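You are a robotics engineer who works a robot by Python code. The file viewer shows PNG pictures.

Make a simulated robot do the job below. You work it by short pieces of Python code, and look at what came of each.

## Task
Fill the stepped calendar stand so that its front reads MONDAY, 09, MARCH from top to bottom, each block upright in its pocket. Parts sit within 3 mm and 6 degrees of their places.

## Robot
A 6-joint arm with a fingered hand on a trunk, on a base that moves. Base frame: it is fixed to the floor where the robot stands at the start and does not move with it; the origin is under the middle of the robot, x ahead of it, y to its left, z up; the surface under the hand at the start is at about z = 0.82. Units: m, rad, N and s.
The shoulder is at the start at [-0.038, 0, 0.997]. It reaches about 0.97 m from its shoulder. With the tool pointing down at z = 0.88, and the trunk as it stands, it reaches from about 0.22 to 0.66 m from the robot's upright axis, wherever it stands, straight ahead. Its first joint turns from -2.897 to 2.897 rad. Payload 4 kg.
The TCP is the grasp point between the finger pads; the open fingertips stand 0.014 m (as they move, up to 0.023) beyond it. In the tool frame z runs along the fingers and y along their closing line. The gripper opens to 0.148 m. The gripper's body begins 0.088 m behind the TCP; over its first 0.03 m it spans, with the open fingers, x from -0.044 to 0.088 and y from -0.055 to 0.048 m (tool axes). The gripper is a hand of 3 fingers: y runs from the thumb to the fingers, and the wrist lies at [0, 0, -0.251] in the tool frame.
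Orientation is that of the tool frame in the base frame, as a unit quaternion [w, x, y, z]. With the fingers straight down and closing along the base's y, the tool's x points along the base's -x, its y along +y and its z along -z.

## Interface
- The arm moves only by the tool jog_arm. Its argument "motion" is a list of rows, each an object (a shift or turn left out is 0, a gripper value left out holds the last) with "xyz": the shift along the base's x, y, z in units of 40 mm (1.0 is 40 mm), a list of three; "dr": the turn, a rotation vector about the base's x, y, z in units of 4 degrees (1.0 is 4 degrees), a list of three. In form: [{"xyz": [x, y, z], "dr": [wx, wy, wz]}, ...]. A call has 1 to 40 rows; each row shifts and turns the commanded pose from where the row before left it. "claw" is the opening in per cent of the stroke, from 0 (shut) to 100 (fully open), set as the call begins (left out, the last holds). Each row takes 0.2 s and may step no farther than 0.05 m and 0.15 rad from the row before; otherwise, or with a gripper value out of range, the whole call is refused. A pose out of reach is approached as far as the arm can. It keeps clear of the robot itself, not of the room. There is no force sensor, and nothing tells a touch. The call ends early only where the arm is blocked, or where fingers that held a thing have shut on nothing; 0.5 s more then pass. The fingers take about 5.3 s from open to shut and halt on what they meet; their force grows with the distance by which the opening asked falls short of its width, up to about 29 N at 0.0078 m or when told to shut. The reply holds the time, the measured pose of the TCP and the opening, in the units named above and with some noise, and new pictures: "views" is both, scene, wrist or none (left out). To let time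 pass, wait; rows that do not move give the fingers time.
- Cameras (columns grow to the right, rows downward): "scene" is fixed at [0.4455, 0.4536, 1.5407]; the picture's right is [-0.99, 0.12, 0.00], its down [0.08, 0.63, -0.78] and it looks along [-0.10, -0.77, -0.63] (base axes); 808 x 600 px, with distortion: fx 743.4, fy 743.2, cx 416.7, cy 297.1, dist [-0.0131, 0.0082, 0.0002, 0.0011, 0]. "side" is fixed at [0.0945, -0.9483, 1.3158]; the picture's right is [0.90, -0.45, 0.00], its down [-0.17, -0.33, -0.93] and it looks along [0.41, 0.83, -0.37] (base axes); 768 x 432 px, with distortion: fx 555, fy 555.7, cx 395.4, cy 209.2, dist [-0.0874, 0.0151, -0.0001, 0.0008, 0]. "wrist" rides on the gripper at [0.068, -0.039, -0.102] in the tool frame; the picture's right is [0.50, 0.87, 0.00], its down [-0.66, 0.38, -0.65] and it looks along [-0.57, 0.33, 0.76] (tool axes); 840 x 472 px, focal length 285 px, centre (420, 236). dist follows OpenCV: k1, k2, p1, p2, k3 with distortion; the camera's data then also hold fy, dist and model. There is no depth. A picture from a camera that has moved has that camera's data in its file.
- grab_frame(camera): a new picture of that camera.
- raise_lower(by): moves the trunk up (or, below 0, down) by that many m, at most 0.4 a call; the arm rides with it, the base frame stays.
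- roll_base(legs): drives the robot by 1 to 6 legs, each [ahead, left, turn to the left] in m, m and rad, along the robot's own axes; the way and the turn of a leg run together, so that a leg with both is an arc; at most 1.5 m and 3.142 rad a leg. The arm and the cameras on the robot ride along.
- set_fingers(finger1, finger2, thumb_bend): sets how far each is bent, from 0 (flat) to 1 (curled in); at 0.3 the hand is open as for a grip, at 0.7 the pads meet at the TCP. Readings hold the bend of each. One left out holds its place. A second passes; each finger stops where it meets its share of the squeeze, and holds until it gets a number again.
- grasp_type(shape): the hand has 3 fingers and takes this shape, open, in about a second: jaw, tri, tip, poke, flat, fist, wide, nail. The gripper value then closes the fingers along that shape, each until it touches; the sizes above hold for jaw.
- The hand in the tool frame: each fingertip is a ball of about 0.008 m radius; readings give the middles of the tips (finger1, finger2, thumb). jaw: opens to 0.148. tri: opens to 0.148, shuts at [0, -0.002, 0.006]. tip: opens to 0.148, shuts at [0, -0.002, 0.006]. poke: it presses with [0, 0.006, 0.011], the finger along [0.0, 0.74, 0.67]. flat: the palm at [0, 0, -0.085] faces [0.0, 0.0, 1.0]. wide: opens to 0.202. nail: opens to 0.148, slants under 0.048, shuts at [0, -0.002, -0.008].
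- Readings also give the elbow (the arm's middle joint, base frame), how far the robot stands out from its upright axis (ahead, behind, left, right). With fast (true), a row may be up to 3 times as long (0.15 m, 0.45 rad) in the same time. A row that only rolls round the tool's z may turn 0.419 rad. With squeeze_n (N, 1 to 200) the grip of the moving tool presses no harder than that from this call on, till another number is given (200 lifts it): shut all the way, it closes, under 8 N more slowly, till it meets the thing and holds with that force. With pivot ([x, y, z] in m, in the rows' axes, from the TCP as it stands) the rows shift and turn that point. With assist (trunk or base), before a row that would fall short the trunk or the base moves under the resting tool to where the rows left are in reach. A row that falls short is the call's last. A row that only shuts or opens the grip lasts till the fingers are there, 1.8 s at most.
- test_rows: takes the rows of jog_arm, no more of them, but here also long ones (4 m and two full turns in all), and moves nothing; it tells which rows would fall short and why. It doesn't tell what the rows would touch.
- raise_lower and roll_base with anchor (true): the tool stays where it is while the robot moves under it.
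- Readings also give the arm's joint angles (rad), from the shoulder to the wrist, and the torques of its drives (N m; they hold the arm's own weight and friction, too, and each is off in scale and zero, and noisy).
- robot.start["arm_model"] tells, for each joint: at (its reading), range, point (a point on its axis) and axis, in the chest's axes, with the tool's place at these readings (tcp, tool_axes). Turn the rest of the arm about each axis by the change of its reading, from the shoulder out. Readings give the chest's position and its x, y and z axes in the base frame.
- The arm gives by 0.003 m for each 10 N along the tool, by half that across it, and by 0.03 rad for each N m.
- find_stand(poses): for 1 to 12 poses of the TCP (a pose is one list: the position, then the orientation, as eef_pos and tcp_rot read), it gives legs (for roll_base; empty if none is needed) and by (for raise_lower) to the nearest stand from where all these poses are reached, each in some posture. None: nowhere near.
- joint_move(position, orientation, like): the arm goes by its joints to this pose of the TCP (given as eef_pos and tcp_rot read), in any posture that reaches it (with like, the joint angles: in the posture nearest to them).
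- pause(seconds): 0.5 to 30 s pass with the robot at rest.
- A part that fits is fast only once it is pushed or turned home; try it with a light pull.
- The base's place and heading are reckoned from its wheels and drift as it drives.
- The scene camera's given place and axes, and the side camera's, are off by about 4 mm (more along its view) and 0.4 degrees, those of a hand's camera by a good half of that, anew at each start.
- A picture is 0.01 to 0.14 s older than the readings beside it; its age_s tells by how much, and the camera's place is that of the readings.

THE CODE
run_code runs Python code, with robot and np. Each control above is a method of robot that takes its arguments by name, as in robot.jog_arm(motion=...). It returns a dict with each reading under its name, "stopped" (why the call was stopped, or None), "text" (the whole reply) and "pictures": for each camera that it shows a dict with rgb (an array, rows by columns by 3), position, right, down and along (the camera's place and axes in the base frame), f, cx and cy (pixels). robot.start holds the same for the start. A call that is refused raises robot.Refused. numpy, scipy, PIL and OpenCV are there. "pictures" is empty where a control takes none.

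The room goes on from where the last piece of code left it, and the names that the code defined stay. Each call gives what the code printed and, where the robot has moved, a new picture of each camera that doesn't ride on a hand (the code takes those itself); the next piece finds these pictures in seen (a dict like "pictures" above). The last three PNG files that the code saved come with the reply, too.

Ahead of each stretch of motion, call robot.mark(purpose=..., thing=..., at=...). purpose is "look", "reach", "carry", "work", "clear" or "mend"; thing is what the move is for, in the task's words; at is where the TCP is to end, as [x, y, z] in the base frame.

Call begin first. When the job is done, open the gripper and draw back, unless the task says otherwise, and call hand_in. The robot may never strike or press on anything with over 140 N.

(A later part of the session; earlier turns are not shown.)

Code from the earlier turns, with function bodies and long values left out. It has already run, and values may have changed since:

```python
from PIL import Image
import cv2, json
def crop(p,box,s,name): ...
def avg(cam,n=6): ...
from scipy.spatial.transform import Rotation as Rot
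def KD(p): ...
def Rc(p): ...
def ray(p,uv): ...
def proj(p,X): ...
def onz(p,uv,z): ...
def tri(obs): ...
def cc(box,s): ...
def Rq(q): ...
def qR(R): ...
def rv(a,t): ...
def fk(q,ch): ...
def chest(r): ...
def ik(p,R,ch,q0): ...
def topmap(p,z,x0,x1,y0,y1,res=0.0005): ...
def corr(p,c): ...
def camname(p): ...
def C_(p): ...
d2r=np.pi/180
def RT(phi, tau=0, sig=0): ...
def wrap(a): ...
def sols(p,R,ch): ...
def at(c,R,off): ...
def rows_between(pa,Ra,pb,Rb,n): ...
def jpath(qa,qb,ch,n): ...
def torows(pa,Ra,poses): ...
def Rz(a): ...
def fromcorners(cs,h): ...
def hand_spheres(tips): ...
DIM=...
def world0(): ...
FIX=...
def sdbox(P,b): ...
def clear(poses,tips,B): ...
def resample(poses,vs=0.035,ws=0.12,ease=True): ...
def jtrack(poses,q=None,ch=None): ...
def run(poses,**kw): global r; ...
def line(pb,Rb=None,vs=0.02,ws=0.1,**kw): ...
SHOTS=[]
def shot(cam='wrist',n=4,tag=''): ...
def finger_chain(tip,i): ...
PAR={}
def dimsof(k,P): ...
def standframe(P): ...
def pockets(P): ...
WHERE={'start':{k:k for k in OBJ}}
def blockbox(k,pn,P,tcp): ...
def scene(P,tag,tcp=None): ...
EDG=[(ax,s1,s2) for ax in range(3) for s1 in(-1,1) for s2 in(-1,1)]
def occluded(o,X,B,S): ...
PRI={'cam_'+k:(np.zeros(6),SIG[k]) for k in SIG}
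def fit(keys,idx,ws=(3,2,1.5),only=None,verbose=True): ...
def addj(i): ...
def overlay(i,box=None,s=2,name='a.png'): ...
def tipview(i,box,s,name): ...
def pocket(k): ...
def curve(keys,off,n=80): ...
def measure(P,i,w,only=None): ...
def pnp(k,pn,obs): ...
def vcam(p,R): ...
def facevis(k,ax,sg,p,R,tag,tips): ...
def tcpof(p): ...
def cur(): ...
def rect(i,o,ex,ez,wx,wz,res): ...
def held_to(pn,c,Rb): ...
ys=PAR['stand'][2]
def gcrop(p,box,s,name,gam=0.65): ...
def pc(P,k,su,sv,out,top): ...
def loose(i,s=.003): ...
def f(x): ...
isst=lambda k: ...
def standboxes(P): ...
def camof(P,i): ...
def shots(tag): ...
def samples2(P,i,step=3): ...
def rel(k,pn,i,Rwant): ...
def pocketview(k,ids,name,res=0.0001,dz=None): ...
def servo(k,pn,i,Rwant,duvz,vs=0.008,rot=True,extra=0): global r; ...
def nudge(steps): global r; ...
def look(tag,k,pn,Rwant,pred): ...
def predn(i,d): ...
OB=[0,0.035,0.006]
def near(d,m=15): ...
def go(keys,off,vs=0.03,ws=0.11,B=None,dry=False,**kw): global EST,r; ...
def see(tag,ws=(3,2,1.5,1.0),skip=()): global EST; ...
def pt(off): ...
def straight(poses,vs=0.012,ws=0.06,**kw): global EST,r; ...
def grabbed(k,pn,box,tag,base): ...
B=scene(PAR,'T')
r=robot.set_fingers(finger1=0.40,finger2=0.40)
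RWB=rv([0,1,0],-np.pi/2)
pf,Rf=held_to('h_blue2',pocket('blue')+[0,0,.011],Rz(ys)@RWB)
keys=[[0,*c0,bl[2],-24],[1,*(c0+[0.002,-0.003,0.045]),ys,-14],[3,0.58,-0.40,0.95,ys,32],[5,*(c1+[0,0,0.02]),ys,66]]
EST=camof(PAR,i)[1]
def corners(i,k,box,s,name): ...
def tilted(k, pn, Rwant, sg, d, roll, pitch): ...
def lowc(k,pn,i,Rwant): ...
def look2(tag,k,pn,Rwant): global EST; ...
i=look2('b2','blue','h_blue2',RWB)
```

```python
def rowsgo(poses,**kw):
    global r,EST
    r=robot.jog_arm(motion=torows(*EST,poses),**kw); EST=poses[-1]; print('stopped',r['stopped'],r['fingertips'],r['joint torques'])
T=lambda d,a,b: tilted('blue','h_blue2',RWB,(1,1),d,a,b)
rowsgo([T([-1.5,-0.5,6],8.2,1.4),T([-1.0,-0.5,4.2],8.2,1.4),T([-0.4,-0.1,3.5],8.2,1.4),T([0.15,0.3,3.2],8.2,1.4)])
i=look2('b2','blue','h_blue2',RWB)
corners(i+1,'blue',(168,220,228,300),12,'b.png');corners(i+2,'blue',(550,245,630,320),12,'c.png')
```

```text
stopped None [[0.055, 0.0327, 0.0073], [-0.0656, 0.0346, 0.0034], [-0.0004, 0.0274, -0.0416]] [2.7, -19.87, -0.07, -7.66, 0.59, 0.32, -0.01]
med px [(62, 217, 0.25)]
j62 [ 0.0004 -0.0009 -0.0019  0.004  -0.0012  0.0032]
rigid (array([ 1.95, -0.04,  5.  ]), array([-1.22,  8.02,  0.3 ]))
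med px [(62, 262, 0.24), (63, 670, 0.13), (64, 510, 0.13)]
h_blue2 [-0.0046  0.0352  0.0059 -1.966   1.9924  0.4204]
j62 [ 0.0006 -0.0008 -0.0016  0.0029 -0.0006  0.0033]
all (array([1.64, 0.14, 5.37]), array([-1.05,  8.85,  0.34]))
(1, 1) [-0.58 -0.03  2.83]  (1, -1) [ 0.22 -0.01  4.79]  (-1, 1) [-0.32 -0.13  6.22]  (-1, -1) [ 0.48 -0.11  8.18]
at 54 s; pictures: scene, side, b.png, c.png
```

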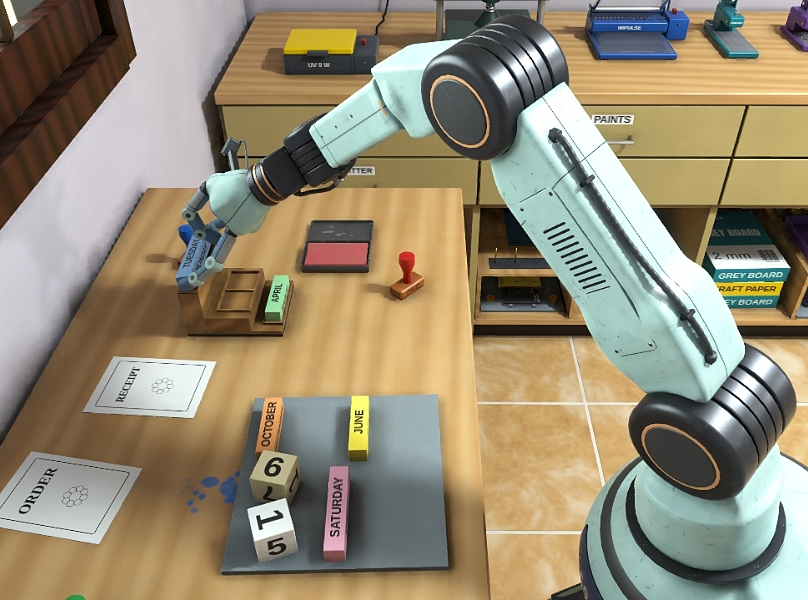

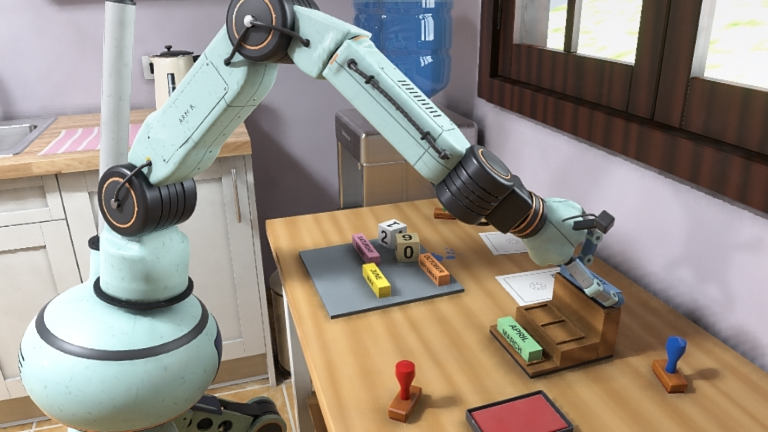

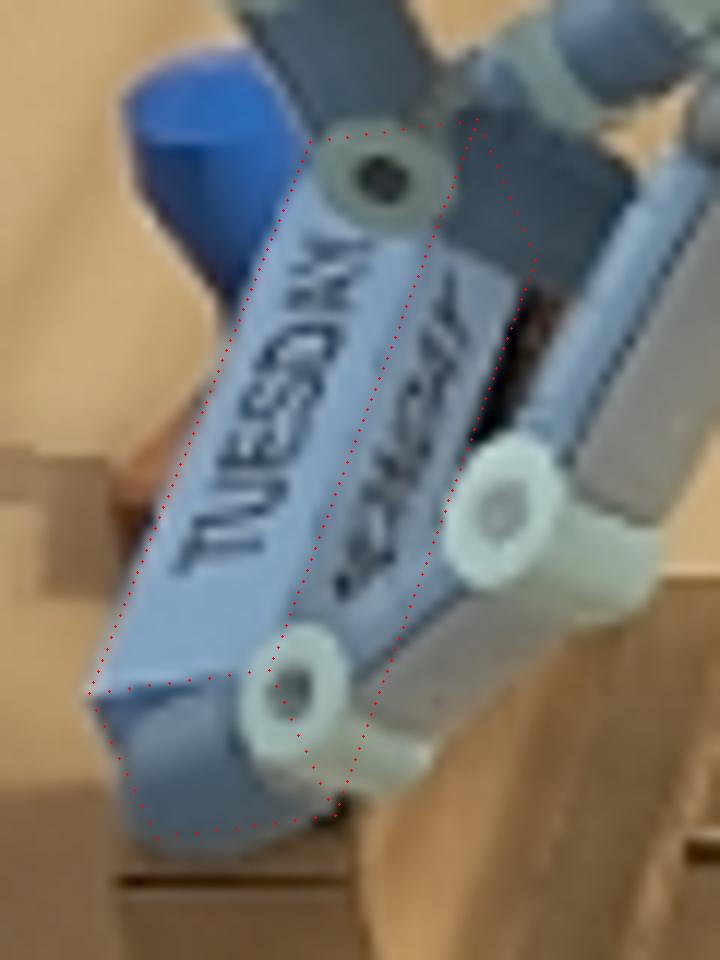

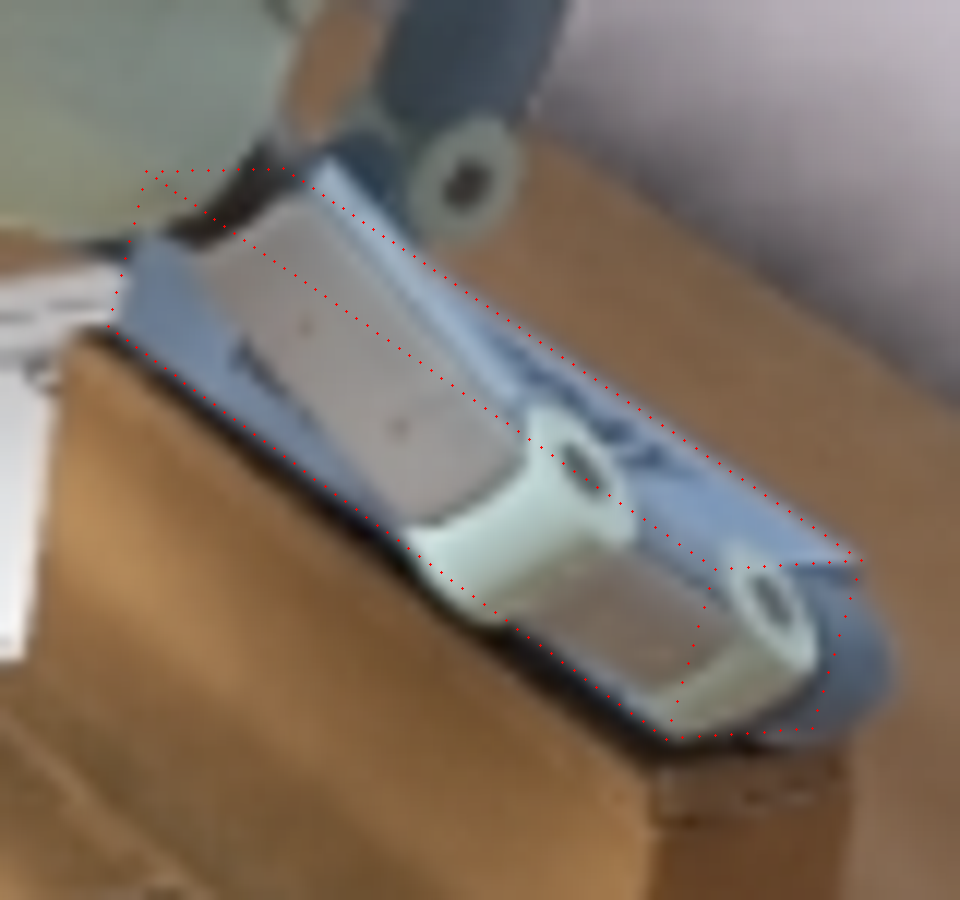

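```python
rowsgo([T([-0.1,0.3,2.8],8.6,0.8),T([0,0.3,2.4],8.4,0.2),T([0.15,0.2,2.0],7,0),T([0.15,0.1,1.6],4.5,0),T([0.1,0.1,1.2],2,0),T([0.05,0.1,0.9],0.5,0)])
i=look2('b2','blue','h_blue2',RWB)
overlay(i,(330,40,730,380),3,'a.png');corners(i+1,'blue',(168,220,228,300),12,'b.png');corners(i+2,'blue',(550,245,630,320),12,'c.png')
```

```text
stopped None [[0.055, 0.0327, 0.0073], [-0.0656, 0.0346, 0.0034], [-0.0004, 0.0274, -0.0416]] [3.08, -19.06, -0.11, -7.29, 0.68, 0.78, -0.02]
med px [(65, 174, 0.22)]
j65 [ 0.0016 -0.0013  0.0001 -0.0003  0.0064 -0.0068]
rigid (array([ 0.68, -0.32,  3.08]), array([-0.2 ,  0.61, -0.56]))
med px [(65, 220, 0.18), (66, 672, 0.13), (67, 474, 0.13)]
h_blue2 [-0.0048  0.0361  0.0063 -1.9731  2.0002  0.3963]
j65 [ 0.0017 -0.0012 -0.     -0.0003  0.0071 -0.0064]
all (array([ 0.65, -0.06,  2.25]), array([-0.19,  1.59, -0.14]))
(1, 1) [ 0.47 -0.13  1.76]  (1, -1) [ 0.21 -0.13  2.14]  (-1, 1) [ 0.47 -0.07  2.38]  (-1, -1) [ 0.21 -0.07  2.75]
at 56 s; pictures: scene, side, a.png, b.png, c.png
```

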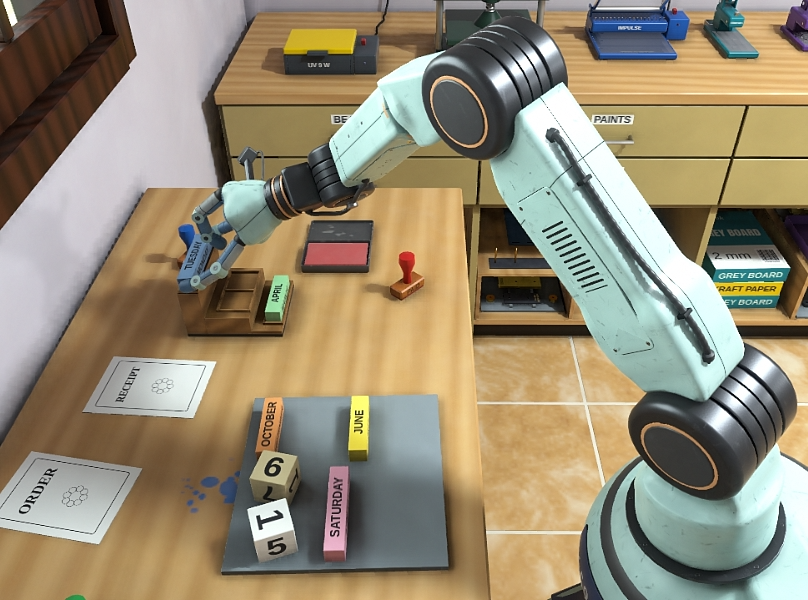

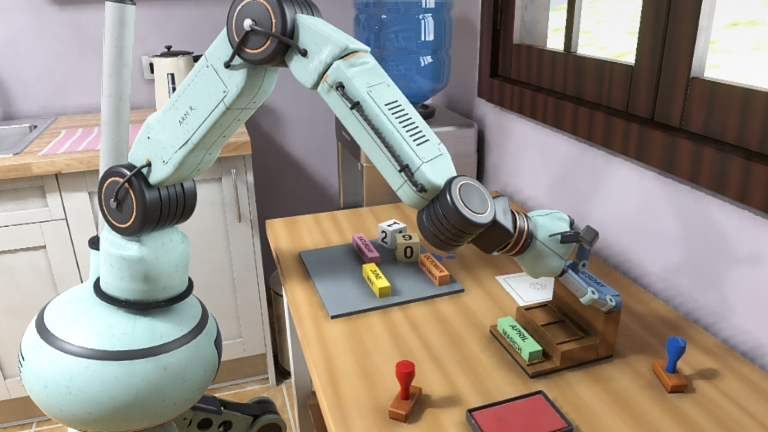

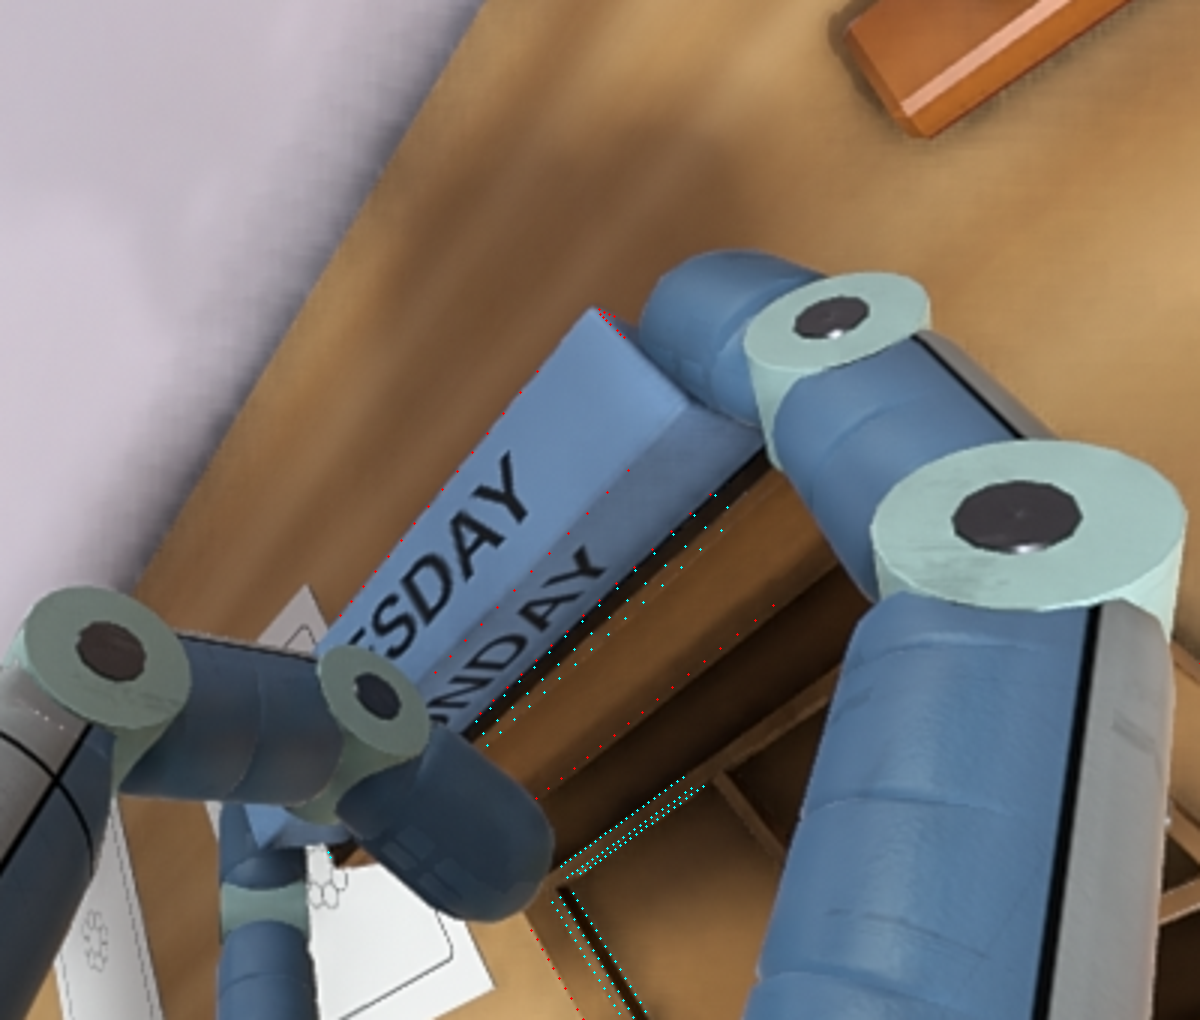

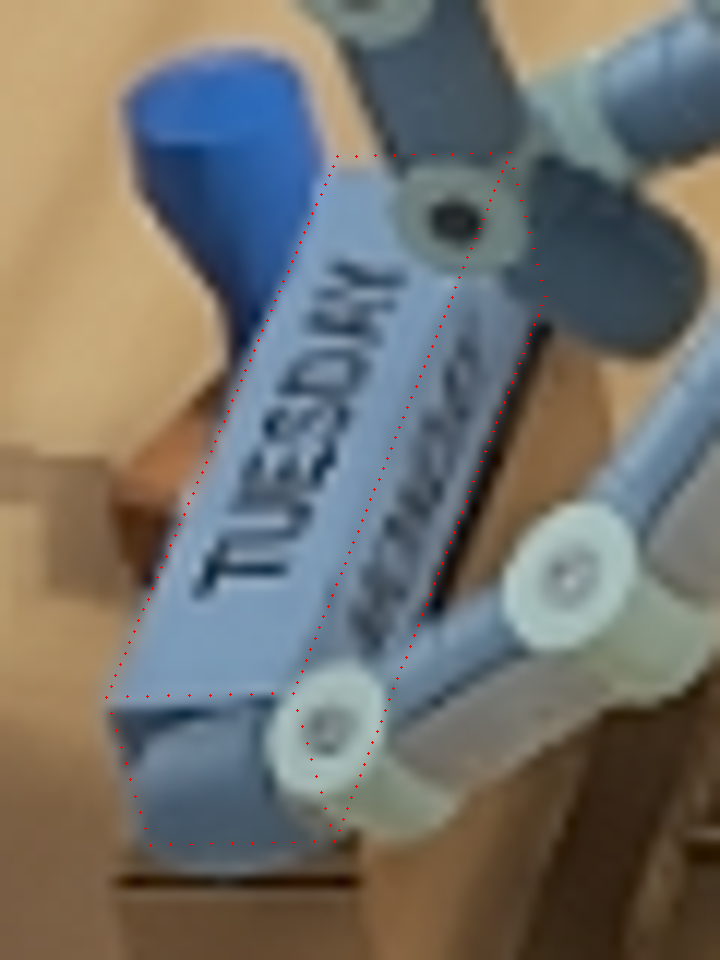

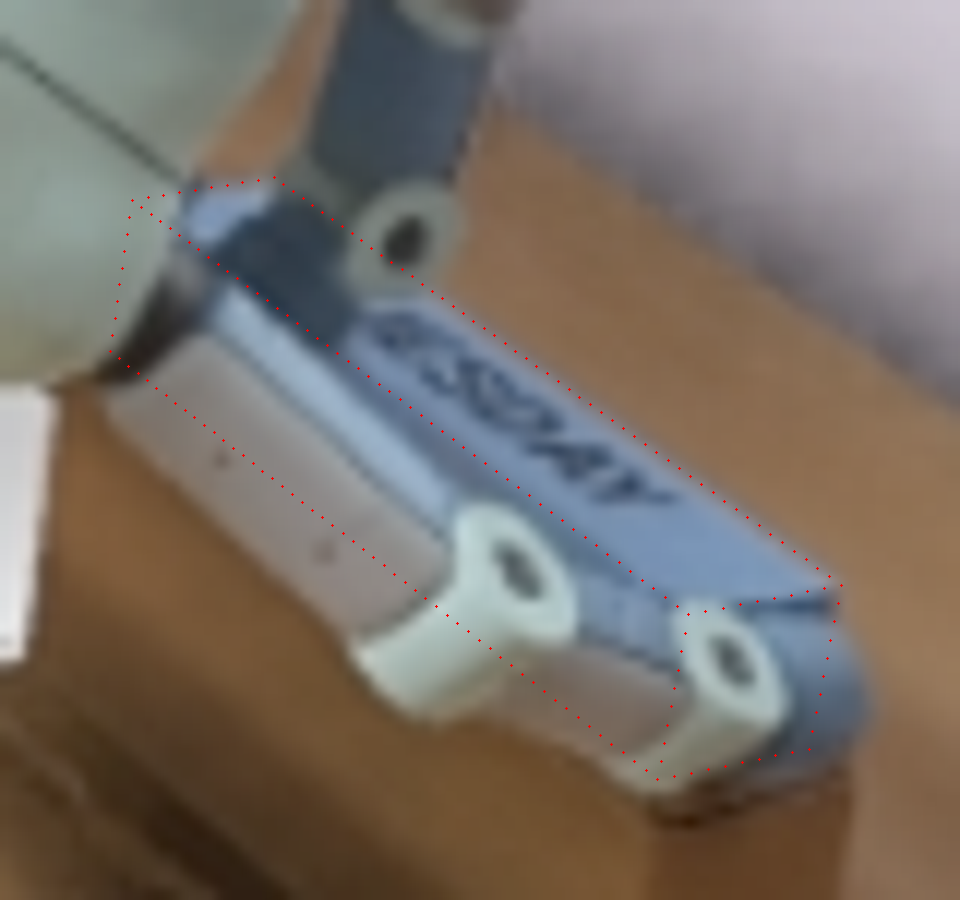

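```python
robot.mark(purpose='clear',thing='weekday block (MONDAY)',at=[float(x) for x in EST[0]+[-0.03,0,0.04]])
r=robot.set_fingers(finger1=0.34,finger2=0.30); print(r['fingertips'],r['bend'])
o,R=standframe(PAR)
PAR['p_blue']=np.r_[pocket('blue')+[0,0,.011],Rot.from_matrix(R).as_rotvec()]; PRI['p_blue']=(PAR['p_blue'].copy(),np.r_[[.003]*3,[.05]*3])
WHERE['GB']={**WHERE['G'],'blue':'p_blue'}
i=see('GB',skip=('blue',))
fit(['p_blue','j%d'%i],[i,i+1,i+2],ws=(2,1.5,1)); print(rel('blue','p_blue',i,np.eye(3))); EST=camof(PAR,i)[1]
overlay(i,(330,40,730,380),3,'a.png');corners(i+1,'blue',(168,220,228,300),12,'b.png');corners(i+2,'blue',(550,245,630,320),12,'c.png')
```

```text
[[0.0638, 0.037, 0.0069], [-0.0717, 0.0404, 0.0048], [-0.0005, 0.0258, -0.0444]] [0.34, 0.3, 1.0]
med px [(68, 183, 0.24)]
j68 [ 0.0016 -0.0012 -0.     -0.0008  0.0057 -0.0065]
med px [(68, 247, 0.2), (69, 677, 0.13), (70, 471, 0.13)]
p_blue [ 0.6575 -0.4492  0.9122  0.0008  0.0048 -0.1359]
j68 [ 0.0018 -0.0007 -0.0002 -0.0031  0.0062 -0.004 ]
(array([ 0.48, -0.77,  0.03]), array([ 0.03,  0.28, -0.14]))
at 57 s; pictures: scene, side, a.png, b.png, c.png
```

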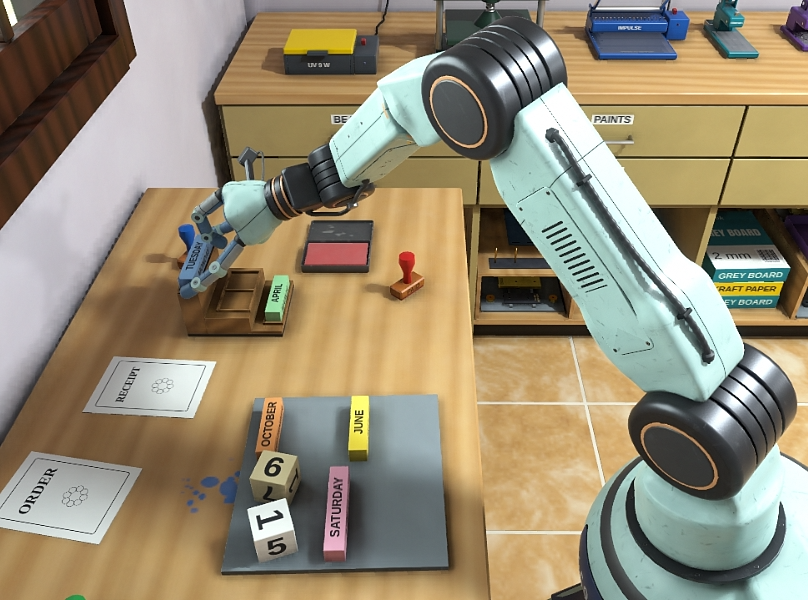

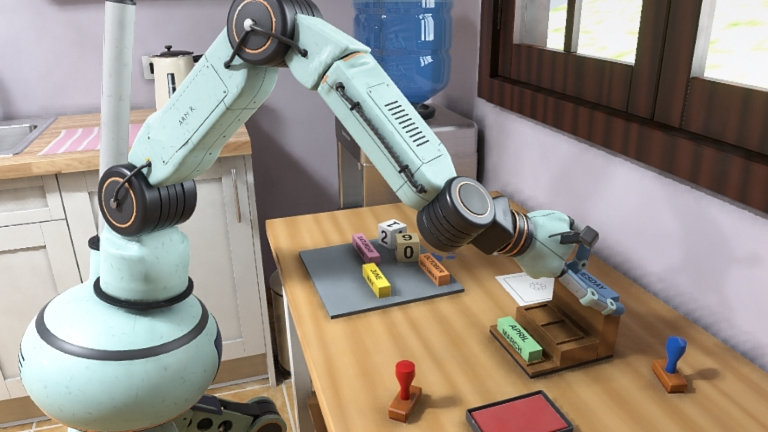

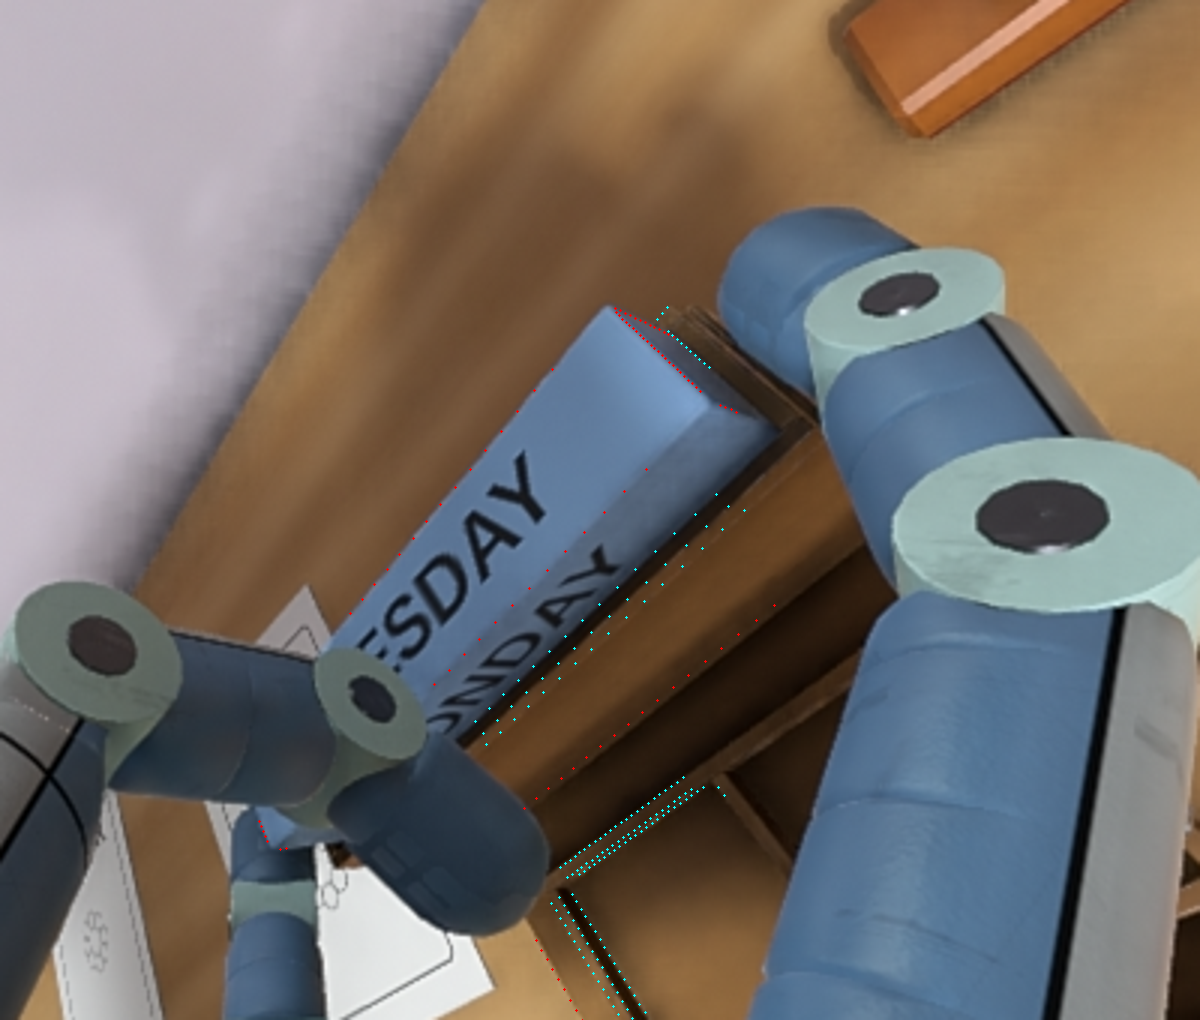

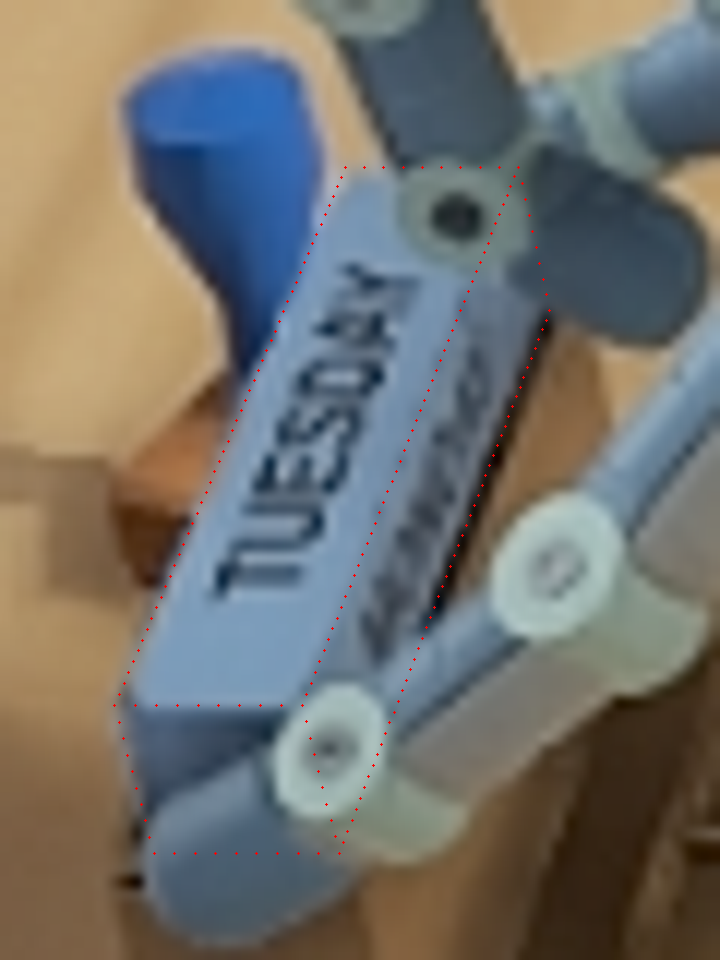

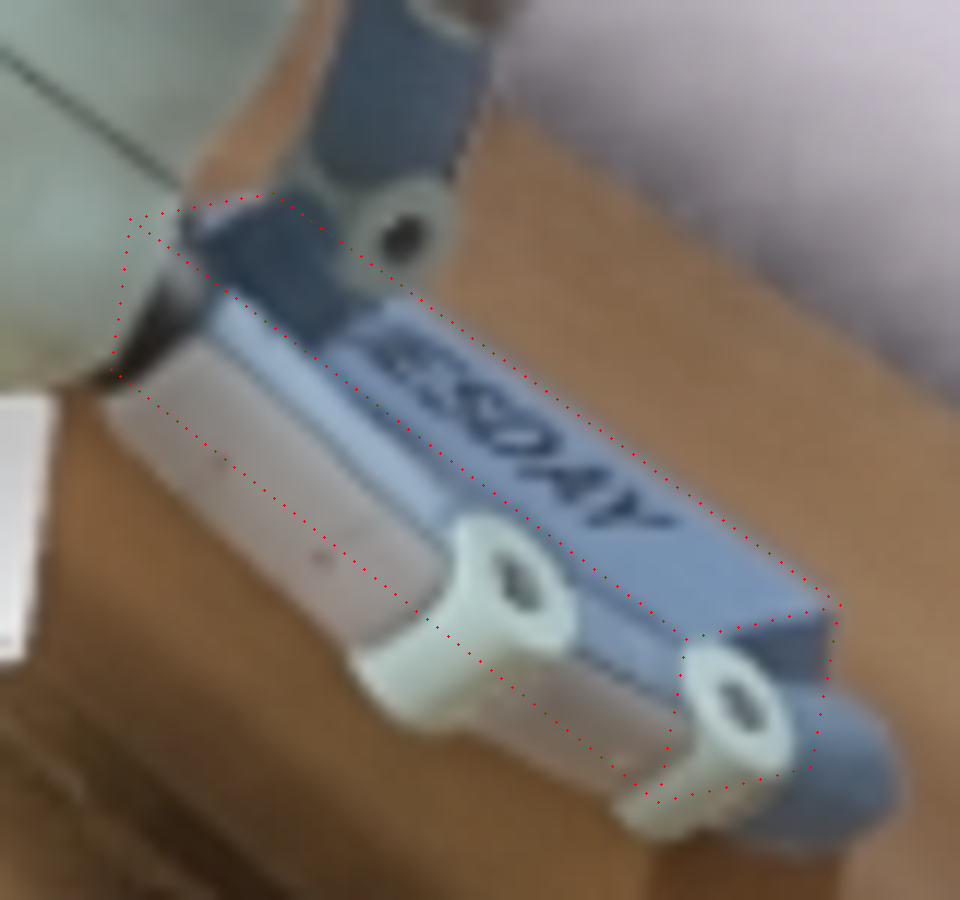

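```python
def onplane(i,uv,e,off):
    # point of a joint's hub cap, on the plane parallel to the finger's own
    c,tcp=camof(PAR,i); o,d=ray(c,uv); o=tcp[1].T@(o-tcp[0]); d=tcp[1].T@d; e=np.array(e); n=np.array([-e[1],e[0],0]); n*=np.sign(n@o)
    X=o+d*(off-n@o)/(n@d); return np.round([X@e*1000,X[2]*1000],1)
e1=[.866,.5,0]
for nm,i_,k1,k2 in[('0.30',2,(663,211),(637,133)),('0.39',4,(673,211),(613,143)),('0.44',11,np.array((1057,339))/1.6,np.array((947,239))/1.6)]:
    print(nm,onplane(i_,np.array(k1,float),e1,.0105),onplane(i_,np.array(k2,float),e1,.0095))
print('th',onplane(2,np.array([188,212.]),[0,-1,0],.0105),onplane(2,np.array([207,134.]),[0,-1,0],.0095),onplane(11,np.array([562,397.])/1.6,[0,-1,0],.0105),onplane(11,np.array([717,451.])/1.6,[0,-1,0],.0095))
B=scene(PAR,'GB'); cr=PAR['cream']; OQ=[0,0.016,0.006]; vc=Rz(cr[2])[:,1]
cq=np.array([cr[0],cr[1],PAR['zm'][0]+.027])+0.003*vc
tq=[[.036,.021,.006],[-.036,.021,.006],r['fingertips'][2]]
for tau in(-14,-18):
    R=RT(cr[2]+90,tau); print(tau,near(clear([(at(cq,R,OQ),R)],tq,B)))
    R=RT(ys,90+tau); p=at(pocket('cream')+Rz(ys)@[-.006,0,.024],R,OQ); print(near(clear([(p,R)],tq,B),30),sols(p,R,chest(r))[0]/d2r)
```

```text
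0.30 [ 67.4 -49.2] [ 78.9 -16.8]
0.39 [ 68.7 -50.2] [ 72.6 -16.4]
0.44 [ 66.9 -49.2] [ 67.2 -14.9]
Traceback (most recent call last):
  File "code51", line 9, in <module>
    print('th',onplane(2,np.array([188,212.]),[0,-1,0],.0105),onplane(2,np.array([207,134.]),[0,-1,0],.0095),onplane(11,np.array([562,397.])/1.6,[0,-1,0],.0105),onplane(11,np.array([717,451.])/1.6,[0,-1,0],.0095))
               ~~~~~~~^^^^^^^^^^^^^^^^^^^^^^^^^^^^^^^^^^^^^^^
  File "code51", line 4, in onplane
    c,tcp=camof(PAR,i); o,d=ray(c,uv); o=tcp[1].T@(o-tcp[0]); d=tcp[1].T@d; e=np.array(e); n=np.array([-e[1],e[0],0]); n*=np.sign(n@o)
                                                                                                                       ^^^^^^^^^^^^^^^
numpy._core._exceptions._UFuncOutputCastingError: Cannot cast ufunc 'multiply' output from dtype('float64') to dtype('int64') with casting rule 'same_kind'
at 57 s; pictures: none, as the robot has not moved
```

```python
et=[0.,-1.,0.]
print('th',onplane(2,np.array([188,212.]),et,.0105),onplane(2,np.array([207,134.]),et,.0095),onplane(11,np.array([562,397.])/1.6,et,.0105),onplane(11,np.array([717,451.])/1.6,et,.0095))
def finger_chain(tip,i):
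    e=np.array([[.866,.5,0],[-.866,.5,0],[0,-1,0]][i]); r_=np.dot(tip,e); base=0.036*e+[0,0,-0.092]
    rs=[-0.0274,-0.0166,0.008,0.032,0.057,0.066,0.082]
    k1=np.interp(r_,rs,[0.024,0.036,0.048,0.059,0.0665,0.068,0.067])*e+[0,0,np.interp(r_,rs,[-0.039,-0.038,-0.040,-0.044,-0.048,-0.049,-0.048])]
    k2=np.interp(r_,rs,[-0.010,0.003,0.025,0.046,0.067,0.072,0.079])*e+[0,0,np.interp(r_,rs,[-0.033,-0.022,-0.009,-0.011,-0.014,-0.015,-0.016])]
    return [base,k1,k2,np.array(tip)]
B=scene(PAR,'GB'); cr=PAR['cream']; OQ=[0,0.016,0.006]; vc=Rz(cr[2])[:,1]
cq=np.array([cr[0],cr[1],PAR['zm'][0]+.028])+0.003*vc
tq=[[.036,.021,.006],[-.036,.021,.006],r['fingertips'][2]]
for tau in(-14,-18):
    R=RT(cr[2]+90,tau); print(tau,near(clear([(at(cq,R,OQ),R)],tq,B)))
    R=RT(ys,90+tau); p=at(pocket('cream')+Rz(ys)@[-.007,0,.024],R,OQ); print(near(clear([(p,R)],tq,B),30),sols(p,R,chest(r))[0]/d2r)
c0=pt(OQ); us=Rz(ys)[:,0]
keys=[[0,*c0,ys,65.5],[1,*(c0-0.025*us+[0,0,0.035]),ys,62],[3,0.565,-0.27,0.965,25,22],[5,*(cq+[0,0,0.04]),cr[2]+90,-15]]
pp=go(keys,OQ,B=B,dry=True)
```

```text
th [ 66.9 -48.7] [ 79.2 -16.8] [ 29.8 -40.9] [ -4.4 -38.5]
-14 {'cream': (7.1, 0, 17), 'white': (8.6, 0, 41)}
{'green': (11.2, 0, 27), 's2': (8.0, 0, 29), 'rgreenB': (28.2, 0, 28), 'rwhiteF': (3.1, 0, 29), 'rwhiteB': (25.4, 0, 35), 'rwhiteL': (15.2, 0, 29), 'rwhiteR': (10.4, 0, 35), 'rcreamF': (14.9, 0, 15), 'rcreamB': (28.2, 0, 35), 'rcreamR': (10.4, 0, 17), 'redstamp': (0.6, 0, 69)} [ 60.2845  38.7405   0.     105.6543 120.3082  66.9848  31.7482]
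-18 {'cream': (7.1, 0, 17), 'white': (4.9, 0, 41)}
{'green': (13.5, 0, 27), 's2': (9.5, 0, 29), 'rwhiteF': (4.6, 0, 29), 'rwhiteB': (25.7, 0, 35), 'rwhiteL': (16.0, 0, 29), 'rwhiteR': (10.5, 0, 35), 'rcreamF': (15.2, 0, 15), 'rcreamB': (28.5, 0, 35), 'rcreamR': (10.4, 0, 17), 'redstamp': (17.5, 0, 69)} [ 60.0811  36.9644   0.     105.0873 117.0923  62.41    34.9992]
20 q min [  3.   9.  95. -17.  46.  55.   0.] max [ 56.  30. 107. 106.  60. 118.   0.] step 11.0
{'blue': (3.8, 0, 34), 'rblueF': (13.3, 0, 35), 'rblueL': (11.9, 0, 35), 'rblueR': (14.9, 0, 17)}
every row is in reach
at 57 s; pictures: scene, side
```

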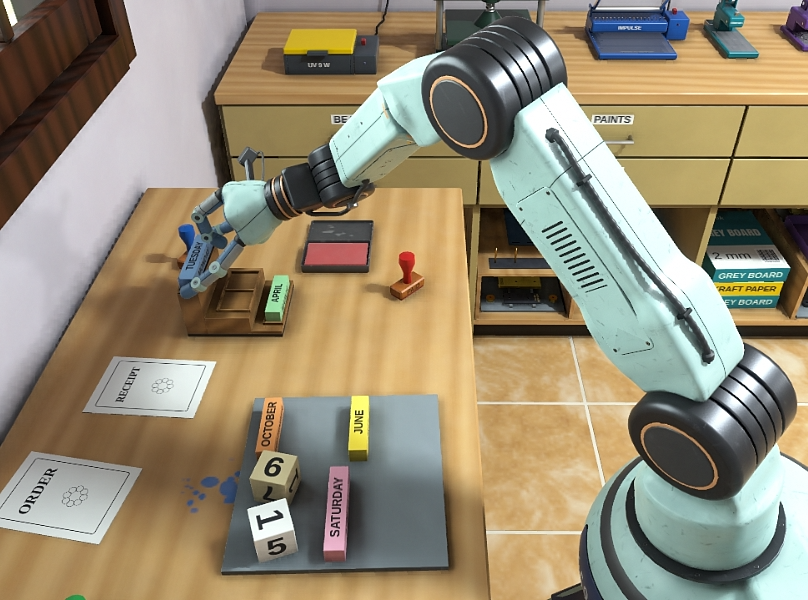

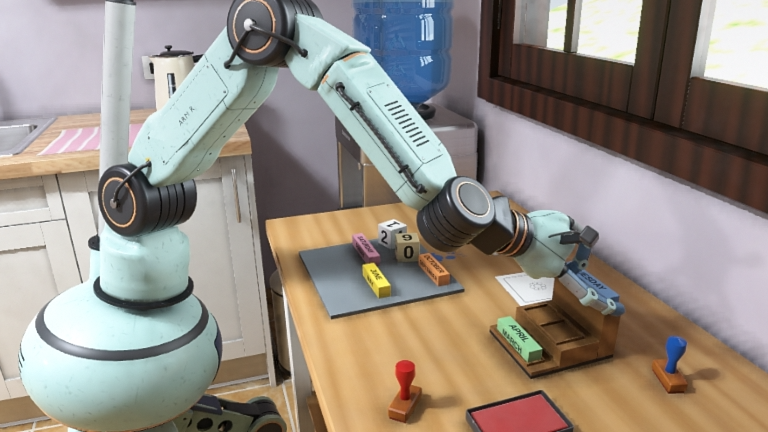

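```python
cs,_=camof(PAR,69); cd_,_=camof(PAR,70)
print('stamp top',tri([(cs,np.array([406.5,255.])),(cd_,np.array([405.5,364.]))]))
w_=EST[0]-0.251*EST[1][:,2]; print('wrist',w_,proj(cd_,w_),proj(cs,w_),np.linalg.norm(w_-cd_['position'])/555)
print('cap',tri([(cs,np.array([320,152.])),(cd_,np.array([470,192.]))]))
crop(SHOTS[70],(370,150,640,430),4,'a.png')
for tau,h,o_ in((-18,.029,.002),(-20,.030,.002),(-22,.031,.001)):
    cq=np.array([cr[0],cr[1],PAR['zm'][0]+h])+o_*vc
    R=RT(cr[2]+90,tau); print(tau,near(clear([(at(cq,R,OQ),R)],tq,B)))
    R=RT(ys,90+tau); p=at(pocket('cream')+Rz(ys)@[.021-h,0,.021+o_],R,OQ); print(near(clear([(p,R)],tq,B),12),p-0.251*R[:,2])
```

```text
stamp top (array([ 0.3514, -0.4594,  0.8875]), [array([-0.1, -0. ]), array([-0.1,  0. ])])
wrist [ 0.4419 -0.4196  1.0556] [[455.7859 213.1416]] [[339.8961 174.0019]] 0.0012387470899469415
cap (array([ 0.4621, -0.4246,  1.084 ]), [array([2.6, 1.9]), array([ 2.8, -1.9])])
-18 {'cream': (7.1, 0, 17), 'white': (5.9, 0, 41)}
{'s2': (8.5, 0, 31), 'rwhiteF': (3.7, 0, 31), 'rwhiteR': (9.8, 0, 35), 'rcreamR': (9.7, 0, 17)} [ 0.3547 -0.4309  0.9745]
-20 {'cream': (7.1, 0, 35), 'white': (5.0, 0, 41)}
{'s2': (9.2, 0, 31), 'rwhiteF': (4.4, 0, 31), 'rwhiteR': (9.8, 0, 35), 'rcreamR': (9.7, 0, 17)} [ 0.3571 -0.4312  0.9828]
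-22 {'cream': (7.1, 0, 17), 'white': (4.1, 0, 41)}
{'s2': (8.9, 0, 32), 'rwhiteF': (4.1, 0, 32), 'rwhiteR': (9.1, 0, 35), 'rcreamR': (9.0, 0, 17)} [ 0.3598 -0.4316  0.9899]
at 57 s; pictures: a.png
```

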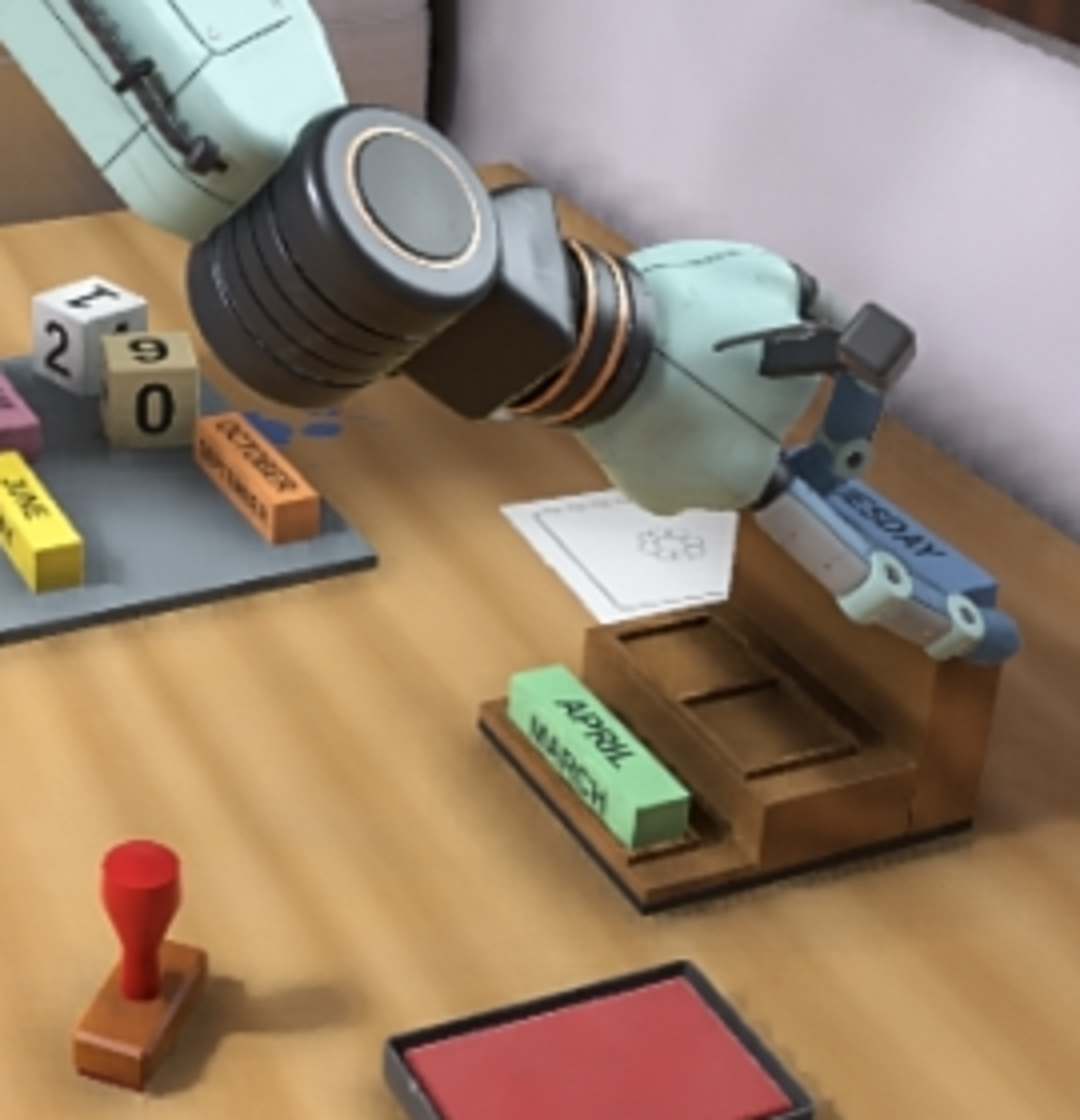

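```python
FIX['redstamp']=(np.array([.353,-.459,.853]),Rz(0),np.array([.02,.02,.035]))
cq=np.array([cr[0],cr[1],PAR['zm'][0]+.028])+0.003*vc; Rq_=RT(cr[2]+90,-17); pq=at(cq,Rq_,OQ)
keys=[[0,*c0,ys,65.5],[1,*(c0-0.025*us+[0,0,0.035]),ys,62],[3,0.565,-0.27,0.965,25,22],[5,*(cq+[0,0,0.035]),cr[2]+90,-17]]
robot.mark(purpose='reach',thing='day block (9)',at=[float(x) for x in pq])
go(keys,OQ,B=B)
r=robot.set_fingers(finger1=0.52,finger2=0.52); print(r['fingertips'],r['bend'])
i=see('GB'); print(EST[0]-pq)
fit(['p_blue'],[68,i+1,i+2],ws=(1.5,1),only=lambda k:k=='blue'); print(rel('blue','p_blue',i,np.eye(3)))
overlay(i,None,1.7,'a.png');crop(SHOTS[i+2],(480,240,640,390),7,'b.png')
```

```text
21 q min [  1.   9.  95. -19.  46.  55.   0.] max [ 56.  30. 107. 106.  60. 120.   0.] step 10.0
{'blue': (3.6, 0, 34), 'rblueF': (12.9, 0, 35), 'rblueL': (11.4, 0, 35), 'rblueR': (14.4, 0, 17)}
every row is in reach
stopped None err [-2.9  1.3 -0.1] [0.41 0.19 0.03] [  1.  12. 107. -19.  57. 120.] [[0.0638, 0.037, 0.0069], [-0.0714, 0.0405, 0.0059], [0.0012, 0.0279, -0.0404]]
[[0.036, 0.0216, 0.0061], [-0.0428, 0.0253, 0.0087], [-0.0002, 0.0285, -0.0414]] [0.52, 0.47, 1.0]
med px [(71, 795, 0.25)]
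j71 [ 0.0011  0.0003 -0.0009  0.0011 -0.0027  0.0001]
[-0.0017  0.0016  0.034 ]
med px [(68, 61, 0.13), (72, 22, 0.13), (73, 35, 0.12)]
p_blue [ 0.6576 -0.4491  0.912   0.0036 -0.0046 -0.1331]
(array([ 0.62, -0.67, -0.1 ]), array([ 0.22, -0.25,  0.02]))
at 63 s; pictures: scene, side, a.png, b.png
```

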